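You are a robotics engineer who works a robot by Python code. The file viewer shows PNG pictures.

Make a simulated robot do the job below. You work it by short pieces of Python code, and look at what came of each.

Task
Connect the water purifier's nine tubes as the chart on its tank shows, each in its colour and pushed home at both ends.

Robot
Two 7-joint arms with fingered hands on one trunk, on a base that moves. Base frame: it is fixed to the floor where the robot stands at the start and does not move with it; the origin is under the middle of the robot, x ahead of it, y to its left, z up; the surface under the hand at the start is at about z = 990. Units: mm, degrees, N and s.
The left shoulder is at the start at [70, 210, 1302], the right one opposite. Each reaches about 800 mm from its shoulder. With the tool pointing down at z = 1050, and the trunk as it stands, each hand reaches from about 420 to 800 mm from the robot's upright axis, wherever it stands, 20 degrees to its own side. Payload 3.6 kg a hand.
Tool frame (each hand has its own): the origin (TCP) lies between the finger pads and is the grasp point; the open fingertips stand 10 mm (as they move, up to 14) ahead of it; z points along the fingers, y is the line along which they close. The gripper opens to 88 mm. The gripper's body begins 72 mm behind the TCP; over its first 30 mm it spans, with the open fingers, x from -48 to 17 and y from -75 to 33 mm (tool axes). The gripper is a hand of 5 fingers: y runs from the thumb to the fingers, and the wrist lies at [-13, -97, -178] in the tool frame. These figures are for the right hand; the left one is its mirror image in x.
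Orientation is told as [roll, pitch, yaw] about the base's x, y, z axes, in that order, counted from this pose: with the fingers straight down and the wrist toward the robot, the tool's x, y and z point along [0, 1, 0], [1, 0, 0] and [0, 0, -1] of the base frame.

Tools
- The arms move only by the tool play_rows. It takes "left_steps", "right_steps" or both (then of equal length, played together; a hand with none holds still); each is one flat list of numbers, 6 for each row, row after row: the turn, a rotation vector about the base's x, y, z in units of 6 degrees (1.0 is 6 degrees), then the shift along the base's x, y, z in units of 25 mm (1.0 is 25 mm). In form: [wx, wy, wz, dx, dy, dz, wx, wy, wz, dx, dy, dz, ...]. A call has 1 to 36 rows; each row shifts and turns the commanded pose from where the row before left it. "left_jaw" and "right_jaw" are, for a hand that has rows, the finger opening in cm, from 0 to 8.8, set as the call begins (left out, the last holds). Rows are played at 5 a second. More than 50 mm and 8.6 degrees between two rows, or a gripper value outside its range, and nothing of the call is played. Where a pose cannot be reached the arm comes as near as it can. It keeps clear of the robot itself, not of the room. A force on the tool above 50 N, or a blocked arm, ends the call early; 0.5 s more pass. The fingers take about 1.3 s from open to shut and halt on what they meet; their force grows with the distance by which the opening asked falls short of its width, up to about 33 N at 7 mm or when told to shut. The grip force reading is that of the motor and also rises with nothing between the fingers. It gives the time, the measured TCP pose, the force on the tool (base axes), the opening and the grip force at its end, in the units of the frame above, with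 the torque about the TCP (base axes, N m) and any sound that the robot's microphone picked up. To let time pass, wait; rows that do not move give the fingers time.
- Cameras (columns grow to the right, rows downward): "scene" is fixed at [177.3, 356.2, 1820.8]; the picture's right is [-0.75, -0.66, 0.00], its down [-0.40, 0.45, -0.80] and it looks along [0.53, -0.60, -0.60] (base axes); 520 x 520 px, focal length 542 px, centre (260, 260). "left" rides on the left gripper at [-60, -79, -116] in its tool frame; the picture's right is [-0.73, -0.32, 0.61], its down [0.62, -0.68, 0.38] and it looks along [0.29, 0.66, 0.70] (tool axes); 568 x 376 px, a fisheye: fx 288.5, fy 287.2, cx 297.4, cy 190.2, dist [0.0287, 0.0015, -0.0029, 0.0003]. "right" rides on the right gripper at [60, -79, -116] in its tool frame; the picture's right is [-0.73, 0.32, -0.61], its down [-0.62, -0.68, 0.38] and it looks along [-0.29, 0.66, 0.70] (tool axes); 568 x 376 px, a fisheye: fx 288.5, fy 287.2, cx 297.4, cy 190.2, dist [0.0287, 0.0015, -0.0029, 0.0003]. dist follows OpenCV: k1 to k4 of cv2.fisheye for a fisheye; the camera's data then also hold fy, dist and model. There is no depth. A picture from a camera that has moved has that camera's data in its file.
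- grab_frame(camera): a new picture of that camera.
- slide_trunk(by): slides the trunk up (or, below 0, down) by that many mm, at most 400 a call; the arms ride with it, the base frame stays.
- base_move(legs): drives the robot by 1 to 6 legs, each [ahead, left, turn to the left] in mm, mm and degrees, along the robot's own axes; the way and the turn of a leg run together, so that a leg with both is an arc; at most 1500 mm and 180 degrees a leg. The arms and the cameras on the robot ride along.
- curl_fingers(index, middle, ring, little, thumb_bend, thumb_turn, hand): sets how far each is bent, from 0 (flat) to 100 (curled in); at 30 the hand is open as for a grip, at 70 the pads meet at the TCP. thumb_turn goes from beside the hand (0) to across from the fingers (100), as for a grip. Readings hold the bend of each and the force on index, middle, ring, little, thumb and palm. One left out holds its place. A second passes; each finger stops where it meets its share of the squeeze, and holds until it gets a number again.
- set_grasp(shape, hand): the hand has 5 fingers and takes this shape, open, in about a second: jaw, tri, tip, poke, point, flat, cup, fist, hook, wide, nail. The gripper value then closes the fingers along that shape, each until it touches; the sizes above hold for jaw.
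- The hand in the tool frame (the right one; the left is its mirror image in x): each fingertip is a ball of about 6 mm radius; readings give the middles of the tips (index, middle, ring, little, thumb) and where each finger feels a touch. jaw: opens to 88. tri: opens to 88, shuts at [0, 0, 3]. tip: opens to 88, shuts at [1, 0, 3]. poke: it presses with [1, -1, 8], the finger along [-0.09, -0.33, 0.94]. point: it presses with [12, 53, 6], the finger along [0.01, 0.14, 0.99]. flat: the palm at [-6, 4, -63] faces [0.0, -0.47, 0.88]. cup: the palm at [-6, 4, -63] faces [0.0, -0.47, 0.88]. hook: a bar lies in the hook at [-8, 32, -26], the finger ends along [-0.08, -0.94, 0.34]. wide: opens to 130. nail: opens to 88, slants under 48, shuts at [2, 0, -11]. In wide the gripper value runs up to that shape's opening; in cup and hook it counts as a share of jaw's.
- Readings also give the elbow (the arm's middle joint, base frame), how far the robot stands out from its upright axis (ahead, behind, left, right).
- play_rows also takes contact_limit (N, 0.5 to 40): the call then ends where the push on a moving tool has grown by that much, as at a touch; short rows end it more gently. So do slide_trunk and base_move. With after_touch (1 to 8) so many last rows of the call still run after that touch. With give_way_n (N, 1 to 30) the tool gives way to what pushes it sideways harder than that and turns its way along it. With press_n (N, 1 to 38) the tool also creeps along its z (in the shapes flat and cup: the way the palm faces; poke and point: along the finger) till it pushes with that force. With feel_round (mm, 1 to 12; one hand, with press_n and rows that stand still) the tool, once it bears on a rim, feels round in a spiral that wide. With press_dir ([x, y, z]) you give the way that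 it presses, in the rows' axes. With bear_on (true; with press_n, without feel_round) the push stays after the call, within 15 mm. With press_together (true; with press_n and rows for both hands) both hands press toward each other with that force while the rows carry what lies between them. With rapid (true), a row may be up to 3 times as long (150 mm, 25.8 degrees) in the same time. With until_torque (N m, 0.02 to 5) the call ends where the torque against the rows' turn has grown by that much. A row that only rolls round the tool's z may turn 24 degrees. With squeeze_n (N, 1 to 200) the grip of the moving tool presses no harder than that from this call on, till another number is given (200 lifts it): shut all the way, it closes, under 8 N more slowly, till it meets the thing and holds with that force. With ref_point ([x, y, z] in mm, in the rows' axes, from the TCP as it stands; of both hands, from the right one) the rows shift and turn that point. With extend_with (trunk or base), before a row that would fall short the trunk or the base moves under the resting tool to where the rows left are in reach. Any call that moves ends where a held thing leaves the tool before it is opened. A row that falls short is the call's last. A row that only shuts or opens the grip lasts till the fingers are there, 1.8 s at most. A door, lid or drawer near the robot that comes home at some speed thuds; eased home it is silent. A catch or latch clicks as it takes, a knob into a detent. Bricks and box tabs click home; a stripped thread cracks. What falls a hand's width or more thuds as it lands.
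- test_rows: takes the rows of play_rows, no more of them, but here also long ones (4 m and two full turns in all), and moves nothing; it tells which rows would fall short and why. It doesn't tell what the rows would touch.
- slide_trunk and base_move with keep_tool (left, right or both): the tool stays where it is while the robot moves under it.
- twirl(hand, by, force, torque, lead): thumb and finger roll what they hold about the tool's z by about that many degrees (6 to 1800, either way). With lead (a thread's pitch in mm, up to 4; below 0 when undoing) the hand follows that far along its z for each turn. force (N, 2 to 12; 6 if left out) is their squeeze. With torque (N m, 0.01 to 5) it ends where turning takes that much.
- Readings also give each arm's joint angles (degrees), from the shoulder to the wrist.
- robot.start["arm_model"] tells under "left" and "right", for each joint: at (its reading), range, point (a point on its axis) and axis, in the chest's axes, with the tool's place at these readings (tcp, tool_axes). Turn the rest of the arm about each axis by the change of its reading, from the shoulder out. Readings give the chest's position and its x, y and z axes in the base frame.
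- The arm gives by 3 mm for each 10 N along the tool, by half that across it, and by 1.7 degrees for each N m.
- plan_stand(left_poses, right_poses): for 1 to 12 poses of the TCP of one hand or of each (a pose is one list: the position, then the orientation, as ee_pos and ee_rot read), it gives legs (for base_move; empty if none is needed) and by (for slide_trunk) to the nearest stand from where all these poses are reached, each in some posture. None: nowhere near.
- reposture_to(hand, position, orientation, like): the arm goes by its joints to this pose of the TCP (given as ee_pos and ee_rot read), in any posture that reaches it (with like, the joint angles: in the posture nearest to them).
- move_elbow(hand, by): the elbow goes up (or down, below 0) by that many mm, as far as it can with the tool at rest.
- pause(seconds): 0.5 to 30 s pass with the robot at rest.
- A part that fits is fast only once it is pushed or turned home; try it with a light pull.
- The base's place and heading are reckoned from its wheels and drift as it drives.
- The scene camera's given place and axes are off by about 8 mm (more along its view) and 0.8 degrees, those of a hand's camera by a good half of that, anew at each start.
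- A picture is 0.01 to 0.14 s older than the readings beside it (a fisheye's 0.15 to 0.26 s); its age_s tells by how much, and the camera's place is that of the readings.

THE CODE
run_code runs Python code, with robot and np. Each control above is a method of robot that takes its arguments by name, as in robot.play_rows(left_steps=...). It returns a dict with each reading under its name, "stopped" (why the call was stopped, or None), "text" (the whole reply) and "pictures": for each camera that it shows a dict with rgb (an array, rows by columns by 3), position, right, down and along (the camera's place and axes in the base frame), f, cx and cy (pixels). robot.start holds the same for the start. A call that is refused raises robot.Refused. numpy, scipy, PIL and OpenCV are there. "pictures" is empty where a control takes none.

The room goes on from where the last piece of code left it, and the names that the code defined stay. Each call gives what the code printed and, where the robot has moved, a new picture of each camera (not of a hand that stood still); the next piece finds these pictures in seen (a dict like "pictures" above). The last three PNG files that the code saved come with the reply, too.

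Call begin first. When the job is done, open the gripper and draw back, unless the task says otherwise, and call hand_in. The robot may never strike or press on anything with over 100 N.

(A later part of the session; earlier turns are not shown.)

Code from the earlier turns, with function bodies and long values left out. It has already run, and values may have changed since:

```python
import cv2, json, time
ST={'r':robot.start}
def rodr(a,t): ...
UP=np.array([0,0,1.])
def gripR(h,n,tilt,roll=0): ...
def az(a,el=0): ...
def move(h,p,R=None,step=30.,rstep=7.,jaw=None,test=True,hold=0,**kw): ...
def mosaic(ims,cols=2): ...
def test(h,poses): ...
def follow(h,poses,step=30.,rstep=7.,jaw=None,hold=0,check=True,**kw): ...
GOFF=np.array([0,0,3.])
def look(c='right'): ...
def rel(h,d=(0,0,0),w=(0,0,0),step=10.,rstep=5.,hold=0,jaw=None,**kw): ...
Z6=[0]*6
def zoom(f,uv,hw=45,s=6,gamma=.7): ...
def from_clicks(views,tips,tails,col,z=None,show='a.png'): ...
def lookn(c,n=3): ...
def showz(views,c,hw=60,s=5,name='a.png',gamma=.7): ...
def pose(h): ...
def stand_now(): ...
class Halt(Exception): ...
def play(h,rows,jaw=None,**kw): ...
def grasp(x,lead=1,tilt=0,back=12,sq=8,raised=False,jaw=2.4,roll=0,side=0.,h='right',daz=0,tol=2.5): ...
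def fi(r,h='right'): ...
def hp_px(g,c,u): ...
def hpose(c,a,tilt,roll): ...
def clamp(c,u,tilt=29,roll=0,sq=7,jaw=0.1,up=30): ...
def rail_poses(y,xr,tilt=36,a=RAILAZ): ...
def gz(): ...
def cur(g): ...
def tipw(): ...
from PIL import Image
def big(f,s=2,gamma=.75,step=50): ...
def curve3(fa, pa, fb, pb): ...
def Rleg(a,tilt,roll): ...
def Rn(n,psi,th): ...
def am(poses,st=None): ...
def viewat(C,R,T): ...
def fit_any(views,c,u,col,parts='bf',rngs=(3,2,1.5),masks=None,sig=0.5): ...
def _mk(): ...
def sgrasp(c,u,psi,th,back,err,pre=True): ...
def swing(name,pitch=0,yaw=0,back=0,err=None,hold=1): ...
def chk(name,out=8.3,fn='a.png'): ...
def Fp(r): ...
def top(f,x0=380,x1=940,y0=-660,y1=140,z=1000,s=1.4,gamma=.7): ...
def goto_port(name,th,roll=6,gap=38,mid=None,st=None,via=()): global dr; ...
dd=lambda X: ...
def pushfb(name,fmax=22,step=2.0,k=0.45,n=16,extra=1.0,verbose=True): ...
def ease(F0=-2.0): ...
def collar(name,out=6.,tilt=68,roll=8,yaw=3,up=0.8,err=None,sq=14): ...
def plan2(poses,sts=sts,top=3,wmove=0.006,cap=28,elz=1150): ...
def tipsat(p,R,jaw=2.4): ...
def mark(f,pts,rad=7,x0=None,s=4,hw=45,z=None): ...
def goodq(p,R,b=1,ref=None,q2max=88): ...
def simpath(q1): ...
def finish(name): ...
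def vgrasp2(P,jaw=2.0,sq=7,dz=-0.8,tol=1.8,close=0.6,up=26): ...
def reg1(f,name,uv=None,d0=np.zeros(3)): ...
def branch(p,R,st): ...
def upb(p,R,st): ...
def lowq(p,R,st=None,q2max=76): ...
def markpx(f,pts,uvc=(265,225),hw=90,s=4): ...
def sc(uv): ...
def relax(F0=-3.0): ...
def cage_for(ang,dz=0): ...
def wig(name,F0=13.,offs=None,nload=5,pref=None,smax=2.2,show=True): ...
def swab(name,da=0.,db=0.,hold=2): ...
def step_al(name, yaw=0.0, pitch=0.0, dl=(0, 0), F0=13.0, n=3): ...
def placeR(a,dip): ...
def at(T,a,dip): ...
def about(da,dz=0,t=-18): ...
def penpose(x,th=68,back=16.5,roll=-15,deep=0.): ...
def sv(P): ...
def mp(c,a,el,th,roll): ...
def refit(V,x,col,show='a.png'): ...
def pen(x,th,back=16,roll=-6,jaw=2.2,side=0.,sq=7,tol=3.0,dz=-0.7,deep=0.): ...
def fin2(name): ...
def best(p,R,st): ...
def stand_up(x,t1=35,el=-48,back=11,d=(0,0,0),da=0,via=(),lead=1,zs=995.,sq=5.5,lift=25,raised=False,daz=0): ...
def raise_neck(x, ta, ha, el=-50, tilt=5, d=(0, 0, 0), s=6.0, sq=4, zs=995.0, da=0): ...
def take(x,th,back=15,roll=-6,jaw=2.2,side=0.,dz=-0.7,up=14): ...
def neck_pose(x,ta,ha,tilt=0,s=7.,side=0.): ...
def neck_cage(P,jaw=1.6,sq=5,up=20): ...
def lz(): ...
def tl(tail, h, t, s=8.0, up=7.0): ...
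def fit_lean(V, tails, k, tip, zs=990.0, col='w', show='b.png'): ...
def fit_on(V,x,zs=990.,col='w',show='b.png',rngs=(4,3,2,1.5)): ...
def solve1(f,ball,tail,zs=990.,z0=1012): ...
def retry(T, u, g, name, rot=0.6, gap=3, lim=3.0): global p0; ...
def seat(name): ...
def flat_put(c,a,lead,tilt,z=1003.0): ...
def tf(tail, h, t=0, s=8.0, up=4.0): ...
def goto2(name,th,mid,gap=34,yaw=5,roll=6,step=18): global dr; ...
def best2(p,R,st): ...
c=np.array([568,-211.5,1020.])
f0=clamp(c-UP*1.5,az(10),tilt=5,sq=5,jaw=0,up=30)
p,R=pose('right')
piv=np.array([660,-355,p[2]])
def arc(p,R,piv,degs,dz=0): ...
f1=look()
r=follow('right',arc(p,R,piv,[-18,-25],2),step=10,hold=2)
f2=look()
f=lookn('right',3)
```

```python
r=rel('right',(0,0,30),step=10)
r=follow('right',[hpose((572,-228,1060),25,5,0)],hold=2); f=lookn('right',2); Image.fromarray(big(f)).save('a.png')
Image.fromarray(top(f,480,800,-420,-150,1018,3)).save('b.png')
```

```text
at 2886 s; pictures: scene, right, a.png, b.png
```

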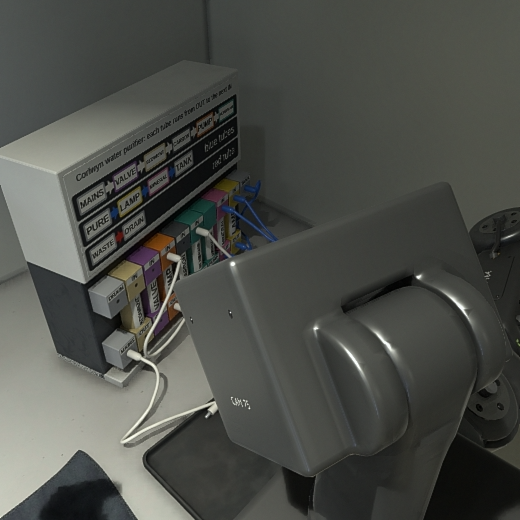

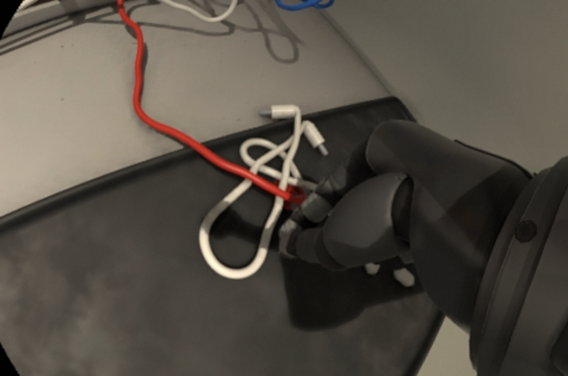

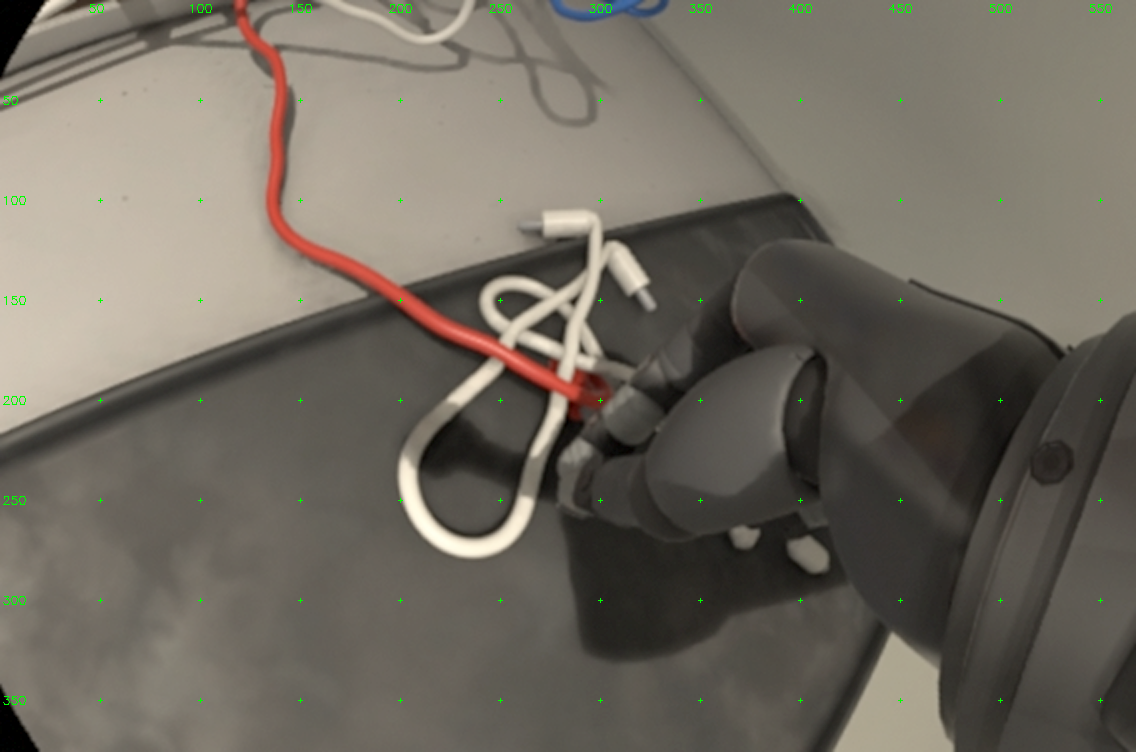

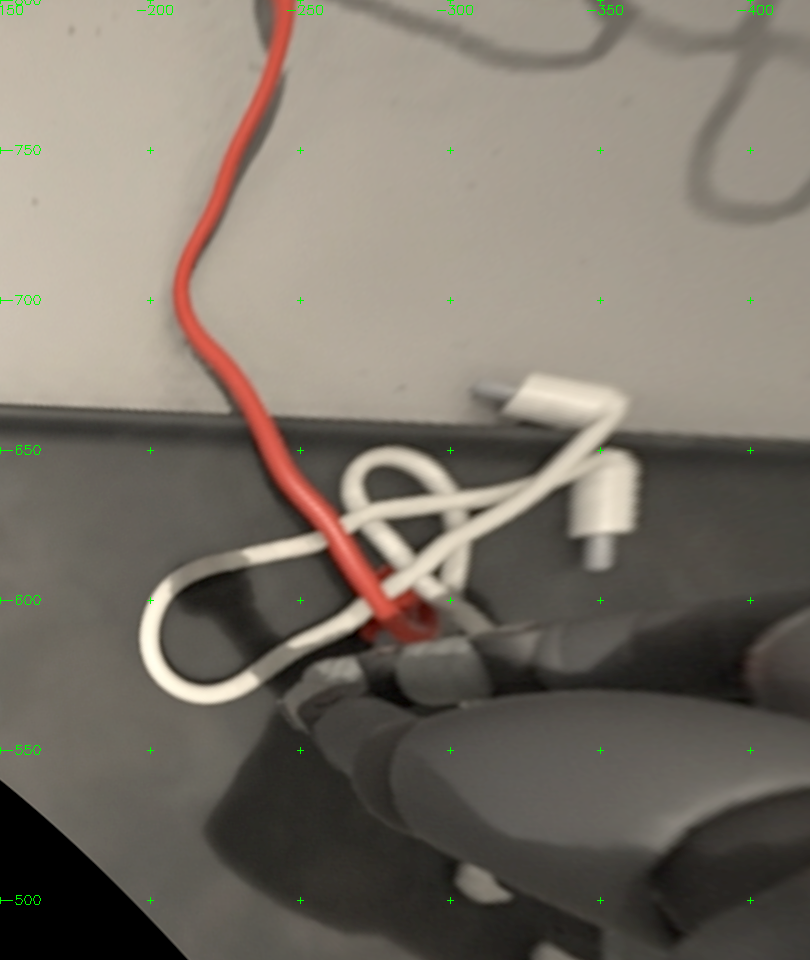

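```python
r=follow('right',[hpose((591,-222,1045),15,0,0)],hold=1); r=move('right',*hpose((591,-222,1005),15,0,0),step=5,contact_limit=2); f0=look(); fi(r)
r=follow('right',[hpose((615,-215,1005),5,0,0),hpose((638,-210,1006),-5,0,0)],step=8,hold=2); f1=look(); fi(r)
Image.fromarray(mosaic([zoom(f,(280,160),110,3,.55) for f in (f0,f1)],2)).save('a.png')
```

```text
t 2889.7 open 0.0 ff [0.0, 0.0, 0.0] tips [[3.0, 2.2, 2.6], [-7.2, -2.9, -47.4], [-2.3, -3.7, 1.8]] F [0.1, 0.7, -0.6] touch [] 
t 2892.1 open 0.0 ff [0.0, 0.1, 0.1] tips [[3.7, 1.9, 2.8], [-7.2, -2.9, -47.4], [-1.8, -2.6, 3.2]] F [0.0, -0.15, -0.32] touch []
at 2892 s; pictures: scene, right, a.png
```

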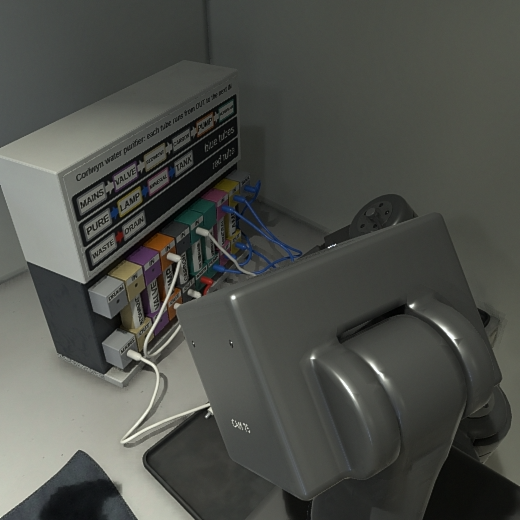

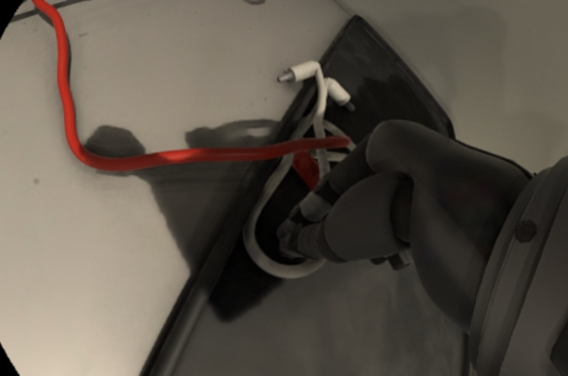

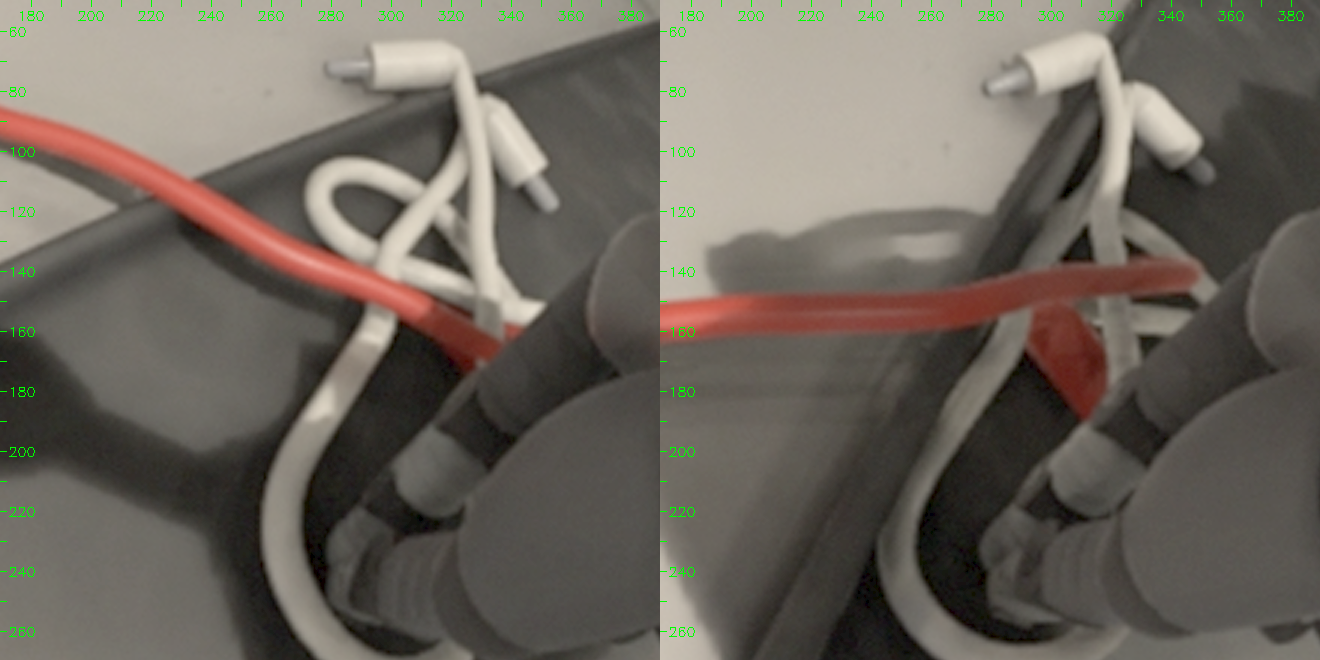

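```python
r=rel('right',(-4,0,50),step=8)
V=sv((((610,-290,1068),75,15),((600,-290,1065),0,20)))
showz(V,np.array([630,-270,1012.]),hw=75,s=4)
Image.fromarray(top(V[0],520,840,-420,-150,1012,3)).save('b.png')
```

```text
at 2902 s; pictures: scene, right, a.png, b.png
```

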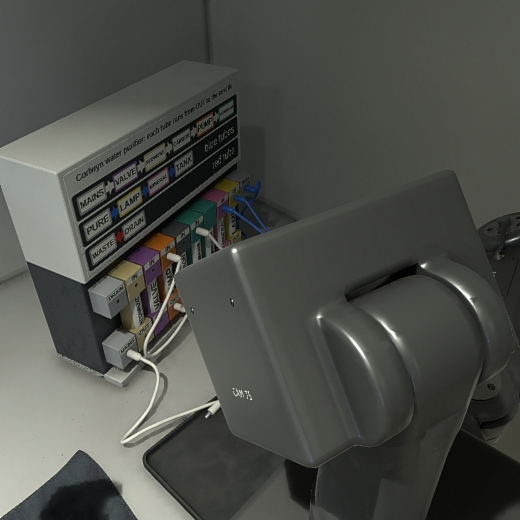

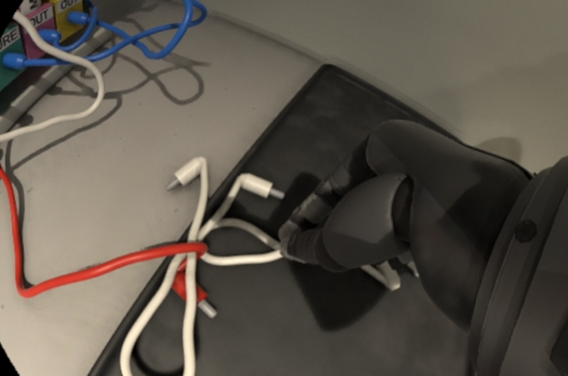

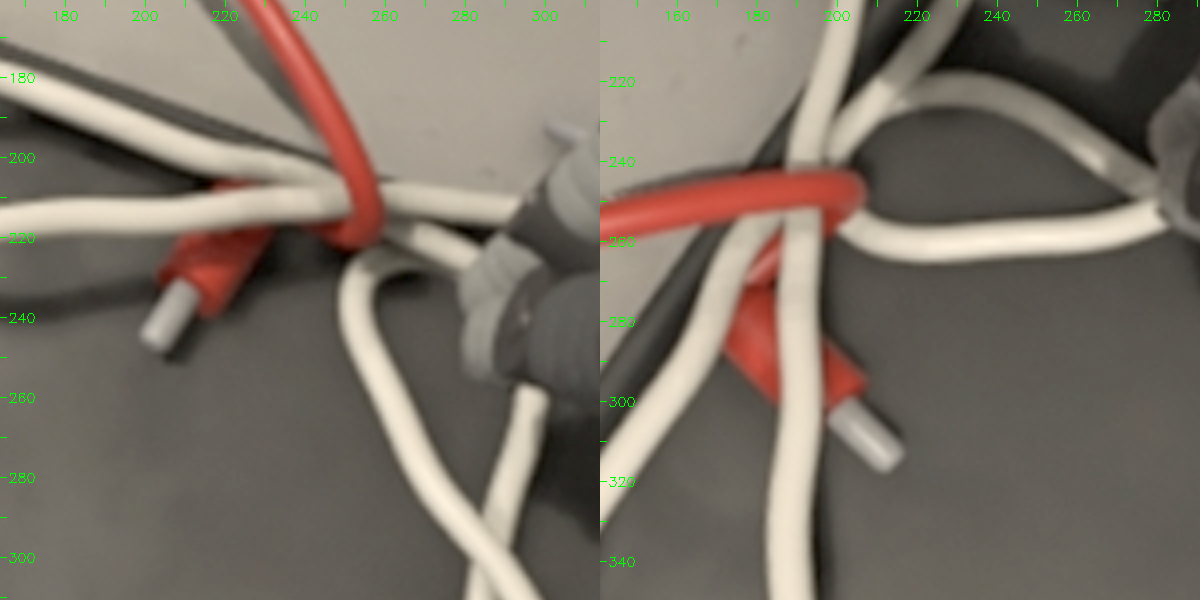

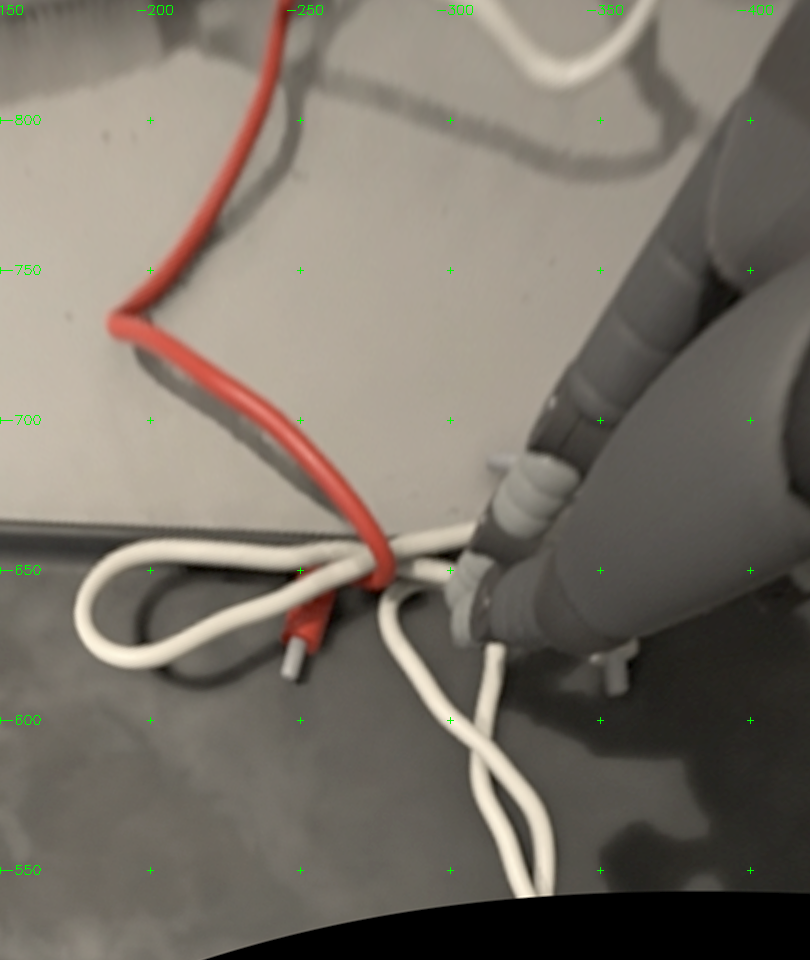

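```python
x=from_clicks(V,[(202,248),(213,315)],[(225,208),(176,274)],'r',z=1002)
x=refit(V,x,'r')
C=curve3(V[0],[(170,215),(200,214),(230,212),(250,211),(280,212)],V[1],[(189,376),(190,320),(191,280),(192,250),(196,215),(201,190)])
```

```text
len 38.8 plug [ 630.5 -250.1 1004.   162.6    0.1] [41, 32] 0.37
refit [ 631.3 -250.4 1004.6  162.3    3.7] [41, 34] 0.33
(170, 215) [190. 345.] [ 624. -220. 1025.] [-0.1  0. ]
(200, 214) [190. 311.] [ 633. -239. 1023.] [-0.  0.]
(230, 212) [191. 277.] [ 642. -259. 1020.] [-0.  0.]
(250, 211) [192. 255.] [ 650. -273. 1018.] [-0.1  0. ]
(280, 212) [195. 223.] [ 662. -298. 1010.] [-0.1  0. ]
at 2902 s; pictures: a.png
```

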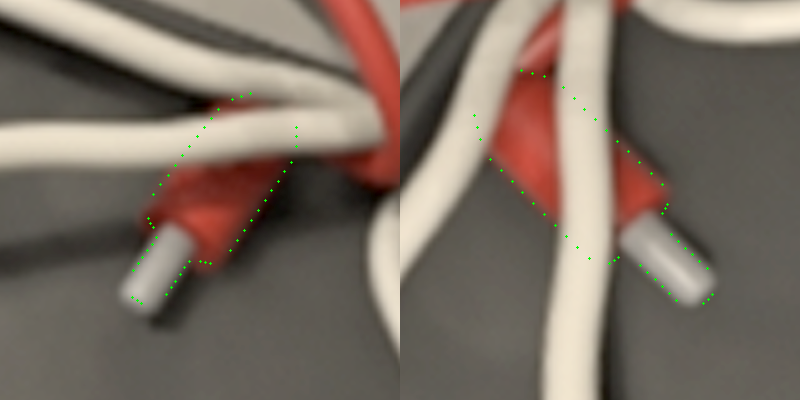

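```python
r=play('right',[Z6]*4,jaw=2.1,squeeze_n=200)
try:
    r=grasp(x,lead=-1,tilt=30,back=5.5,sq=6,jaw=2.1); f0=look()
    r=rel('right',(-30,-2,3),step=6,hold=1); fi(r); f1=look()
    r=rel('right',(-25,-8,4),step=6,hold=2); fi(r); f2=look()
    Image.fromarray(mosaic([zoom(f,(240,200),100,2,.6) for f in (f0,f1,f2)],3)).save('a.png')
except Halt as e: print('HALT',e)
```

```text
TEST: right hand would fall short: row 2, 3 (row 2: joint 6, 7 at its end (1 is at the shoulder); short by 4.0 mm and 1.0 degrees; another posture of the arm reaches the last pose; with extend_with the robot looks for a place from which the rows are in reach)
Traceback (most recent call last):
  File "code550", line 3, in <module>
    r=grasp(x,lead=-1,tilt=30,back=5.5,sq=6,jaw=2.1); f0=look()
  File "code97", line 4, in grasp
    if not test(h,[(pg+UP*25,Rg),(pg,Rg)]): raise RuntimeError('pick not reachable')
                                            ^^^^^^^^^^^^^^^^^^^^^^^^^^^^^^^^^^^^^^^^
RuntimeError: pick not reachable
at 2904 s; pictures: scene, right
```

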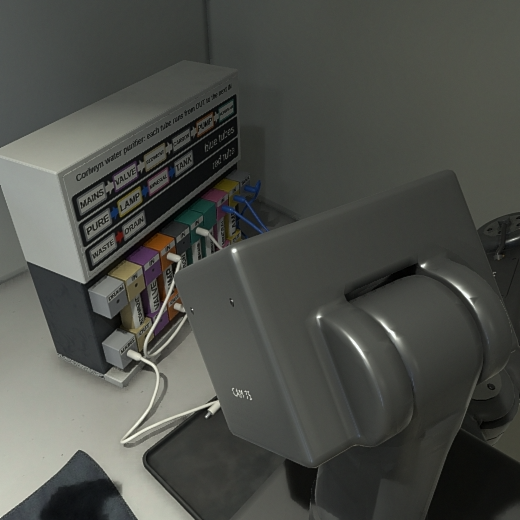

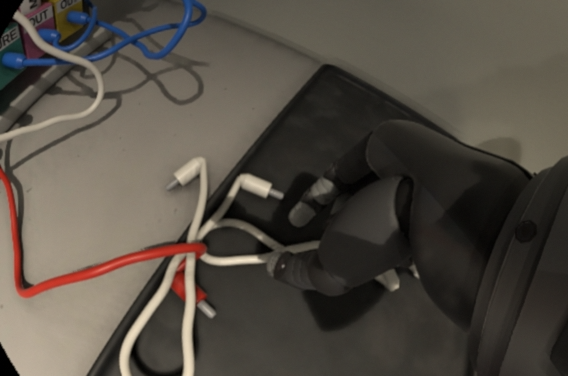

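```python
st=stand_now(); print(st, ST['r']['right_joints'] if 'right_joints' in ST['r'] else [k for k in ST['r']])
for t in (15,22,30):
  for daz in (0,10):
    u=az(x[3]+daz); R=gripR('right',-u,t,0); p=x[:3]-5.5*u-R@GOFF
    print(t,daz,best(p,R,st),best(p+[-55,-10,7],R,st),[best(p,R,[st[0]+dx,st[1]+dy,0,st[3]]) for dx,dy in ((-40,0),(0,40),(-40,40),(0,-40),(-60,-40))], test('right',[(p+UP*25,R),(p,R),(p+[-55,-10,7],R)]))
for c,a in (((620,-420,1003),0),((620,-420,1003),20),((600,-400,1003),20),((640,-440,1003),30)):
    p,R=hpose(c,a,20,0); print(c,a,best(p,R,st))
```

```text
[ 184.76  187.7     0.12 1390.2 ] ['stopped', 'text', 'time', 'left_ee_pos', 'left_ee_rot', 'left_wrist_force', 'left_moment', 'left_opening', 'left_grasp_force', 'left_shape', 'left_bend', 'left_finger forces', 'left_fingertips', 'left_joint angles', 'left_elbow', 'right_ee_pos', 'right_ee_rot', 'right_wrist_force', 'right_moment', 'right_opening', 'right_grasp_force', 'right_shape', 'right_bend', 'right_finger forces', 'right_fingertips', 'right_joint angles', 'right_elbow', 'trunk travel left (down, up)', 'robot x, y, heading', 'stands out', 'chest position', 'chest axes', 'pictures', 'arm_model', "right joints allow a turn about the tool's z of", 'stopped in row 7 (right hand)', 'stopped in row 5 (right hand)', 'stopped in row 11 (right hand)', 'stopped in leg 1', "left joints allow a turn about the tool's z of", 'stopped in row 10 (right hand)', 'stopped in row 3 (right hand)', 'stopped in row 16 (right hand)', 'right hand out of reach, approached as far as the arm can', 'the left forearm leant on something, up to 22 N', 'stops so far', 'stopped in row 13 (left hand)', 'the left forearm leant on something, up to 19 N', 'the left forearm leant on something, up to 9 N', 'the left forearm leant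 on something, up to 11 N', 'the left forearm leant on something, up to 14 N', 'left hand out of reach, approached as far as the arm can', 'stopped in row 9 (right hand)', 'stopped in row 12 (right hand)', 'stopped in row 6 (right hand)', 'stopped in row 26 (right hand)', 'stopped in row 17 (right hand)', 'stopped in row 8 (right hand)', 'stopped in row 14 (right hand)', 'stopped in row 4 (right hand)', 'stopped in row 2 (right hand)', 'left_mean force', 'right_mean force']
15 0 1 -1 [5, 6, 9, -2, 3] True
15 10 5 3 [9, 10, 11, 1, 7] True
TEST: right hand would fall short: row 3, 5 (row 3: joint 6, 7 at its end (1 is at the shoulder); short by 11.0 mm and 3.0 degrees; another posture of the arm reaches the last pose; with extend_with the robot looks for a place from which the rows are in reach)
22 0 -4 -3 [1, 3, 4, -1, -2] False
22 10 2 -1 [6, 8, 9, -3, 3] True
TEST: right hand would fall short: row 2, 3 (row 2: joint 6, 7 at its end (1 is at the shoulder); short by 4.0 mm and 1.0 degrees; another posture of the arm reaches the last pose; with extend_with the robot looks for a place from which the rows are in reach)
30 0 2 -1 [1, 1, 1, -1, 3] False
TEST: right hand would fall short: row 5 (row 5: joint 6, 7 at its end (1 is at the shoulder); short by 19.0 mm and 1.0 degrees; another posture of the arm reaches the last pose; with extend_with the robot looks for a place from which the rows are in reach)
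30 10 -1 -2 [2, 5, 7, 2, 0] False
(620, -420, 1003) 0 30
(620, -420, 1003) 20 47
(600, -400, 1003) 20 44
(640, -440, 1003) 30 60
at 2904 s; pictures: scene
```

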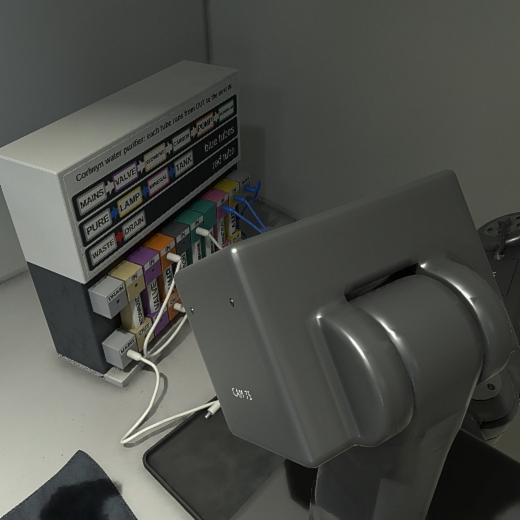

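```python
try:
    r=grasp(x,lead=-1,tilt=22,back=5.5,sq=6,jaw=2.1,daz=9); f0=look()
    r=rel('right',(-28,0,3),w=(0,0,8),step=6,hold=1); fi(r); f1=look()
    r=rel('right',(-25,-10,4),w=(0,0,10),step=6,hold=2); fi(r); f2=look()
    Image.fromarray(mosaic([zoom(f,(240,200),100,2,.6) for f in (f0,f1,f2)],3)).save('a.png')
except Halt as e: print('HALT',e)
```

```text
touch z 1005.9 want 1007.4 None
pos [615.9, -268.0, 1005.7] rot [22.0, 0.3, -100.5] F [-0.18, 0.31, 2.64] M [-0.01, -0.03, -0.02] open 5.4 grip 6.4 ff [7.1, 0.0, 0.0, 0.1, 6.6, 0.0] tips [[0.7, 10.6, 3.9], [-6.8, -2.4, -48.4], [1.8, -10.9, 3.0]] stop None [('right_touch', [[0.9, 7.7, 4.5], None, None, None, [-0.4, -7.0, 3.0]])]
t 2912.2 open 5.0 ff [6.3, 0.0, 6.1] tips [[0.7, 10.6, 3.9], [-6.8, -2.4, -48.4], [-0.1, -10.9, 3.3]] F [0.5, -0.1, 0.0] touch [[1.0, 7.1, 5.5], [-1.0, -6.8, 4.4]] 
t 2913.9 open 5.0 ff [6.2, 0.0, 6.0] tips [[0.7, 10.6, 3.9], [-6.8, -2.4, -48.4], [-0.1, -10.9, 3.3]] F [-0.02, 0.31, -0.47] touch [[1.2, 6.7, 5.3], [-1.0, -6.9, 4.1]]
at 2914 s; pictures: scene, right, a.png
```

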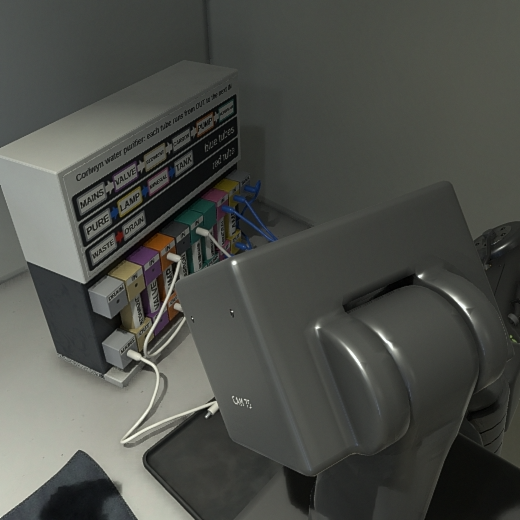

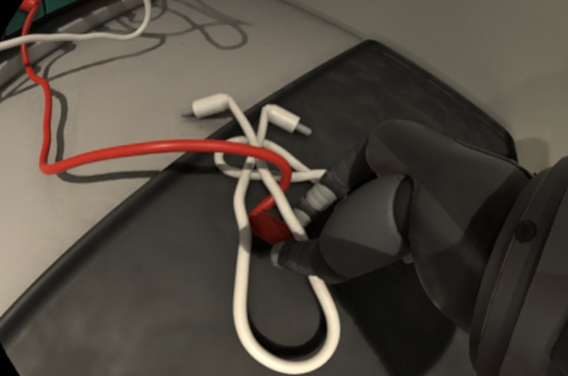

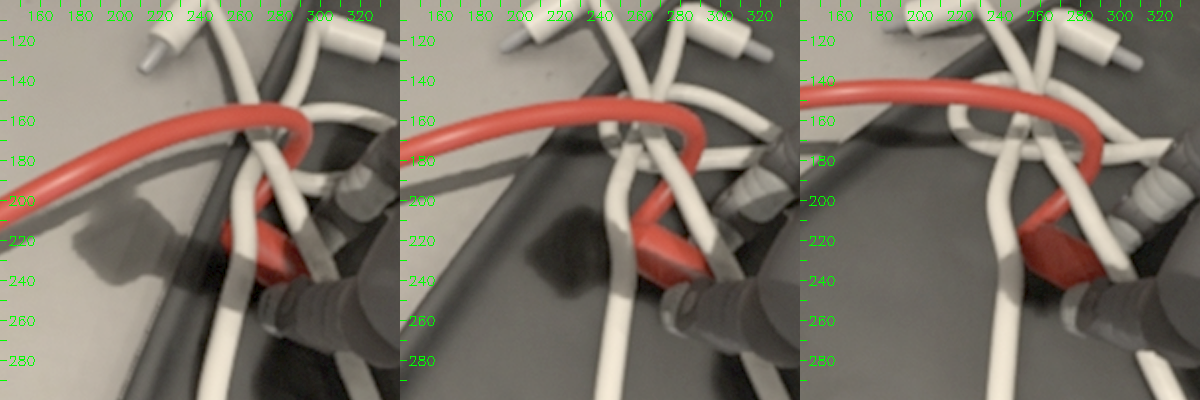

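```python
r=rel('right',(0,0,-9),step=3,contact_limit=2); r=play('right',[Z6]*4,jaw=2.4,squeeze_n=200); r=rel('right',(-8,0,50),step=7)
V=sv((((590,-290,1075),75,15),((570,-260,1075),0,18)))
showz(V,np.array([605,-260,1015.]),hw=100,s=3)
Image.fromarray(top(V[0],500,840,-420,-130,1018,3)).save('b.png')
```

```text
TEST: right hand would fall short: row 9 (row 9: joint 6 at its end (1 is at the shoulder); short by 3.0 mm and 5.0 degrees; another posture of the arm reaches the last pose; with extend_with the robot looks for a place from which the rows are in reach)
Traceback (most recent call last):
  File "code553", line 2, in <module>
    V=sv((((590,-290,1075),75,15),((570,-260,1075),0,18)))
  File "code437", line 6, in sv
    p,R=hpose(c_,a_,t_,0); r=follow('right',[(p,R)],hold=3); V.append(lookn('right',2))
                             ~~~~~~^^^^^^^^^^^^^^^^^^^^^^^^
  File "code22", line 16, in follow
    if check and not test(h,poses): raise RuntimeError('not reachable')
                                    ^^^^^^^^^^^^^^^^^^^^^^^^^^^^^^^^^^^
RuntimeError: not reachable
at 2922 s; pictures: scene, right
```

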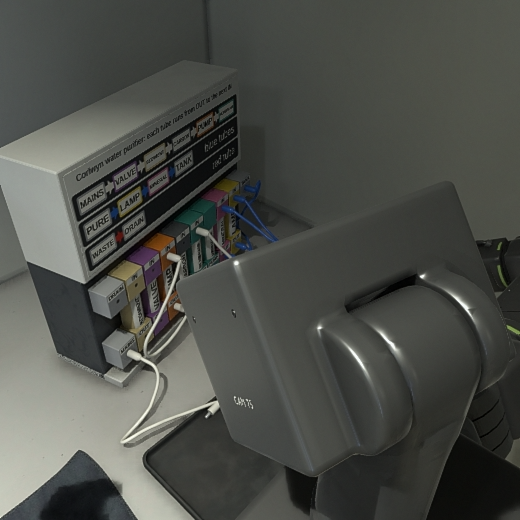

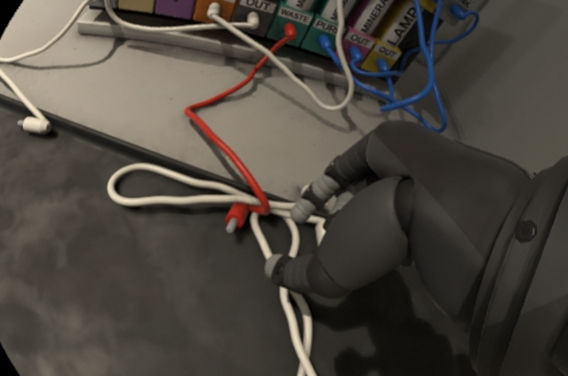

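```python
V=[lookn('right',2)]+sv((((600,-280,1070),10,18),))
showz(V,np.array([635,-265,1015.]),hw=75,s=4)
Image.fromarray(top(V[1],500,840,-420,-130,1015,3)).save('b.png')
```

```text
at 2925 s; pictures: scene, right, a.png, b.png
```

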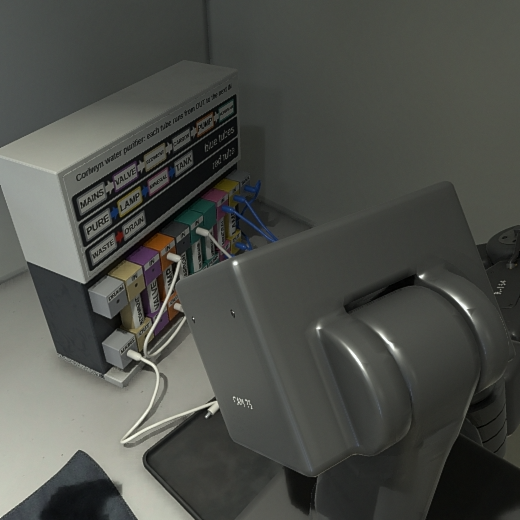

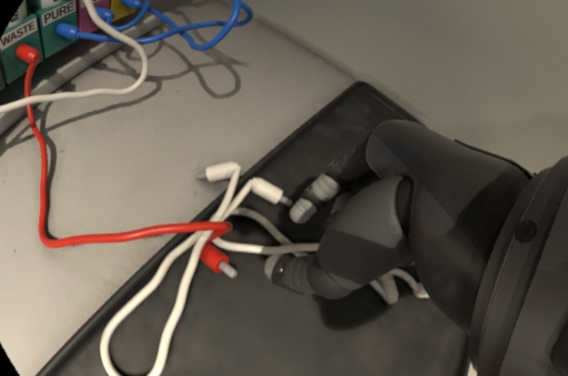

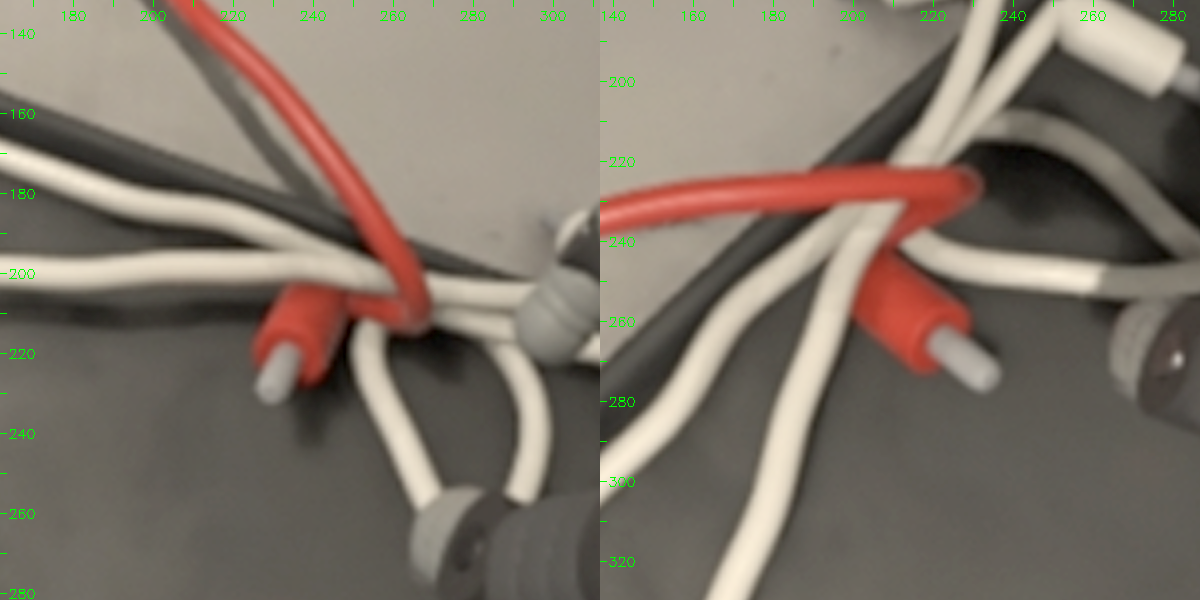

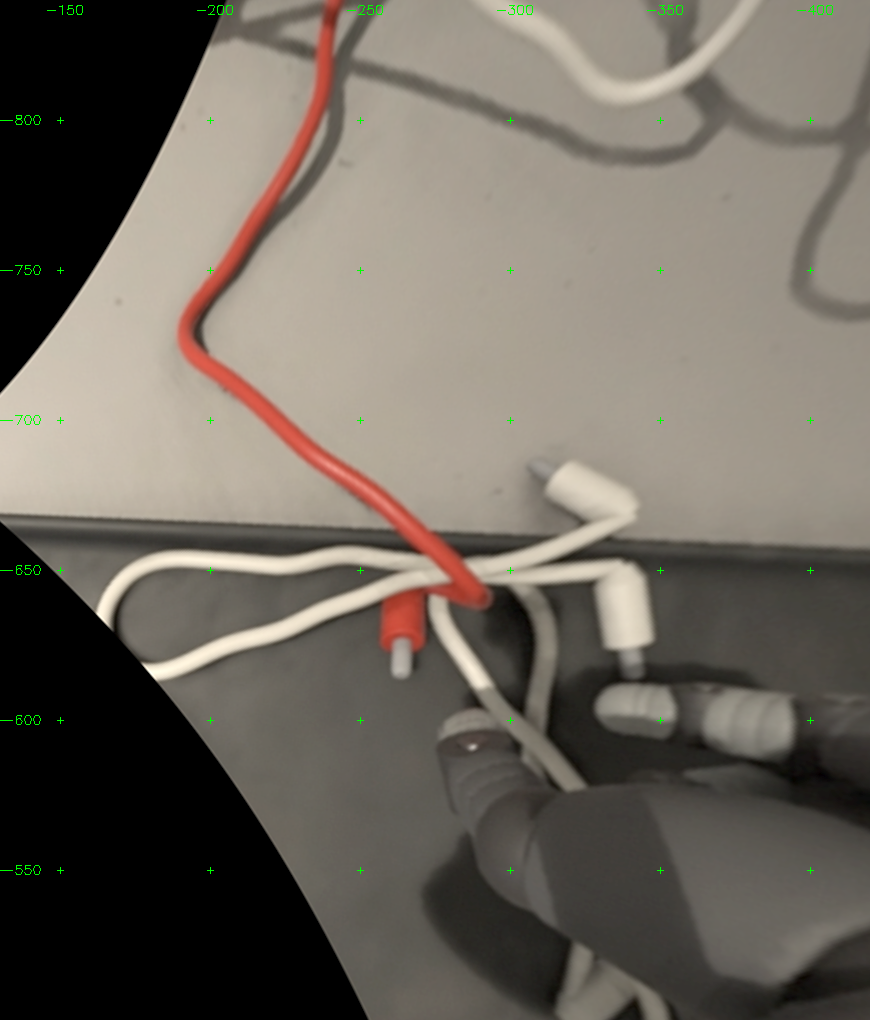

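```python
x=from_clicks(V,[(229.5,229),(235,275)],[(241,202),(201,246)],'r')
x=refit(V,x,'r')
C=curve3(V[0],[(170,199),(200,198),(230,197),(250,199)],V[1],[(168,328),(179,298),(188,270),(200,240),(210,225)])
```

```text
len 34.0 plug [ 626.2 -264.9 1011.5  168.6   25.1] [46, 43] 0.29
refit [ 626.4 -265.  1011.3  168.3   26.1] [46, 43] 0.29
(170, 199) [170. 322.] [ 629. -213. 1008.] [-0.1  0. ]
(200, 198) [182. 288.] [ 636. -235. 1010.] [-0.1  0. ]
(230, 197) [194. 256.] [ 645. -257. 1011.] [-0.1  0. ]
(250, 199) [202. 236.] [ 650. -274. 1009.] [-0.  0.]
at 2925 s; pictures: a.png
```

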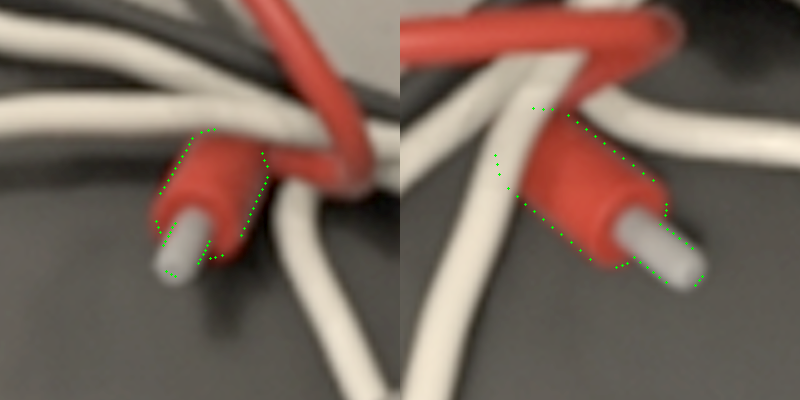

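```python
u=az(x[3],x[4]); c=x[:3]-4.5*u
f0=clamp(c-UP*1.0,az(-2),tilt=20,sq=6,jaw=0,up=30) if False else None
R=gripR('right',az(-3),20,0); p=c-UP*1.0-R@GOFF
r=follow('right',[(p+UP*30,R),(p+UP*14,R)],hold=2,jaw=2.0); r=move('right',p,R,step=3,contact_limit=2,test=False); fi(r); f0=look(); print(pose('right')[0]-p)
r=play('right',[Z6]*7,jaw=0,squeeze_n=6); fi(r); f1=look()
if r['right_opening']>4:
    r=rel('right',(-25,2,-1),w=(0,0,6),step=5,hold=2); fi(r)
f2=look()
Image.fromarray(mosaic([zoom(f,(260,210),66,3,.6) for f in (f0,f1,f2)],3)).save('a.png')
```

```text
t 2928.1 open 18.0 ff [0.1, 0.0, 0.0] tips [[-0.4, 15.5, 4.0], [-6.7, -3.6, -40.2], [-0.1, -17.0, 1.8]] F [-0.1, -0.9, 1.3] touch [] 
[0.3  0.34 0.15]
t 2930.1 open 8.1 ff [6.1, 0.0, 5.9] tips [[1.2, 10.5, 3.9], [-7.2, -2.0, -49.7], [-0.1, -12.2, 2.2]] F [-0.19, -0.07, -0.08] touch [[1.2, 6.1, 3.9], [-0.6, -7.6, 3.0]] 
t 2932.1 open 8.1 ff [6.3, 0.0, 5.9] tips [[1.2, 10.5, 3.9], [-7.2, -2.0, -49.7], [-0.1, -12.2, 2.2]] F [0.4, -0.07, -0.03] touch [[1.0, 5.7, 4.1], [-1.3, -8.0, 2.6]]
at 2932 s; pictures: scene, right, a.png
```

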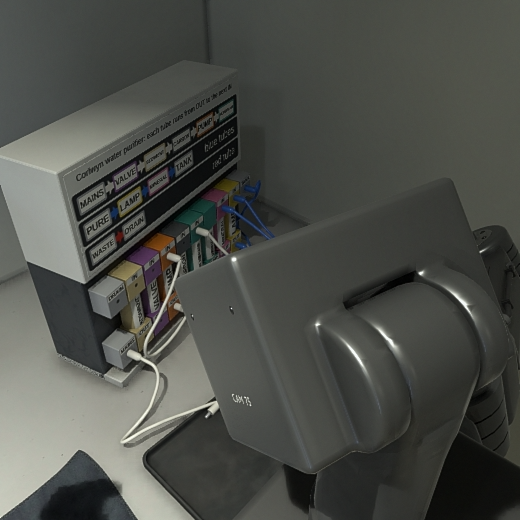

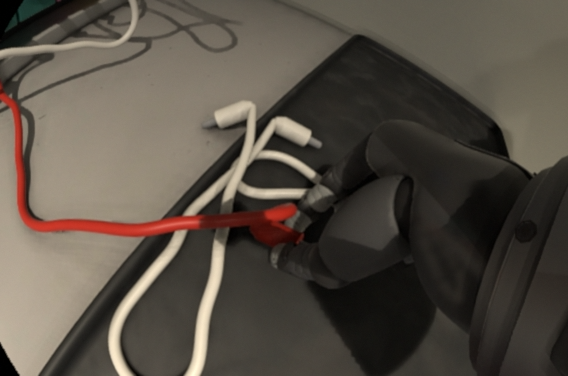

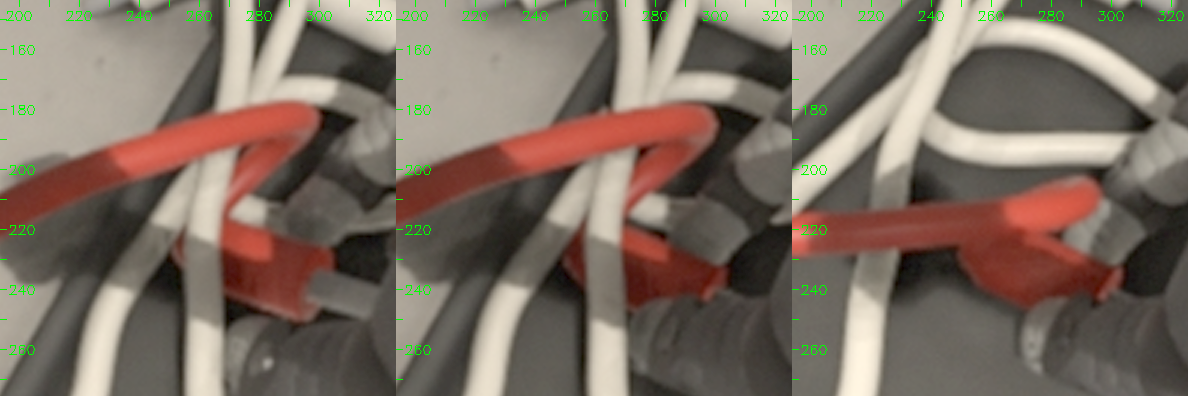

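```python
p,R=pose('right')
path=[(p+[-3,0,45],R),hpose((615,-335,1060),15,20,0),hpose((655,-405,1055),28,20,0),hpose((690,-440,1030),35,20,0)]
r=follow('right',path,step=15,hold=2); fi(r); f=lookn('right',2); Image.fromarray(big(f)).save('a.png')
```

```text
t 2936.7 open 8.1 ff [5.7, 0.1, 5.8] tips [[1.1, 8.9, 3.2], [-7.2, -2.0, -49.7], [-0.1, -12.2, 2.2]] F [0.6, -0.35, -0.53] touch [[1.4, 6.6, 3.9], [-0.7, -7.7, 3.2]]
at 2937 s; pictures: scene, right, a.png
```

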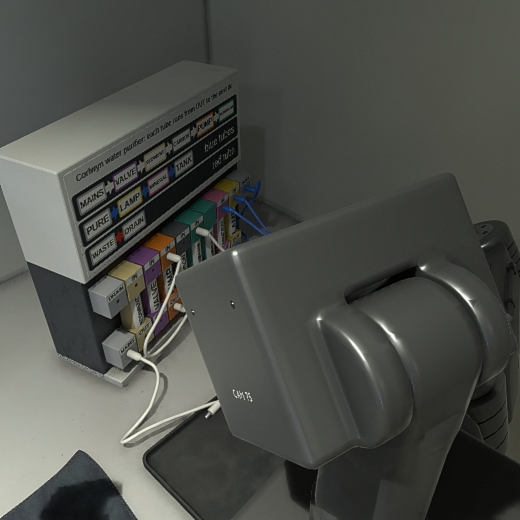

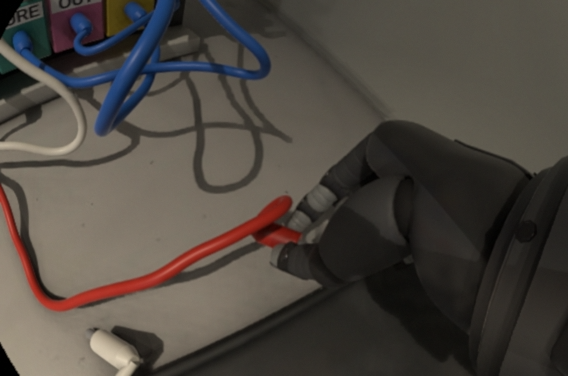

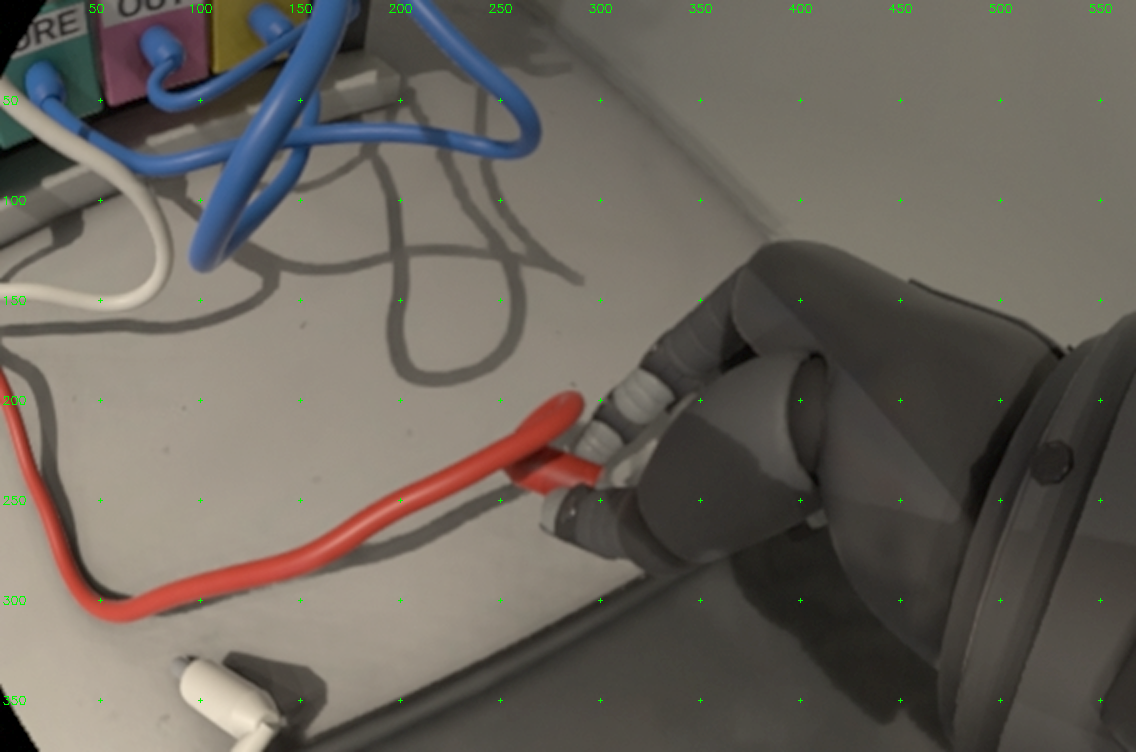

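```python
r=follow('right',[hpose((708,-478,1025),45,18,0),hpose((710,-480,1008),45,15,0)],step=10); r=rel('right',(0,0,-12),step=2,contact_limit=2); fi(r)
r=play('right',[Z6]*4,jaw=2.4,squeeze_n=200); r=rel('right',(-12,-5,55),step=8)
V=sv((((640,-420,1075),45,18),((590,-370,1075),20,18)))
Image.fromarray(big(V[0])).save('a.png'); Image.fromarray(big(V[1])).save('b.png'); Image.fromarray(cv2.resize(lz(),None,fx=1.6,fy=1.6,interpolation=cv2.INTER_CUBIC)).save('c.png')
```

```text
t 2940.1 open 6.1 ff [2.9, 0.1, 3.5] tips [[0.8, 9.0, 4.2], [-7.6, -2.6, -45.2], [1.5, -11.0, 2.5]] F [0.8, 0.7, 1.6] touch [[0.3, 4.8, 6.3], [-0.2, -7.1, 4.8]] stopped in row 5 (right h
at 2947 s; pictures: scene, right, a.png, b.png, c.png
```

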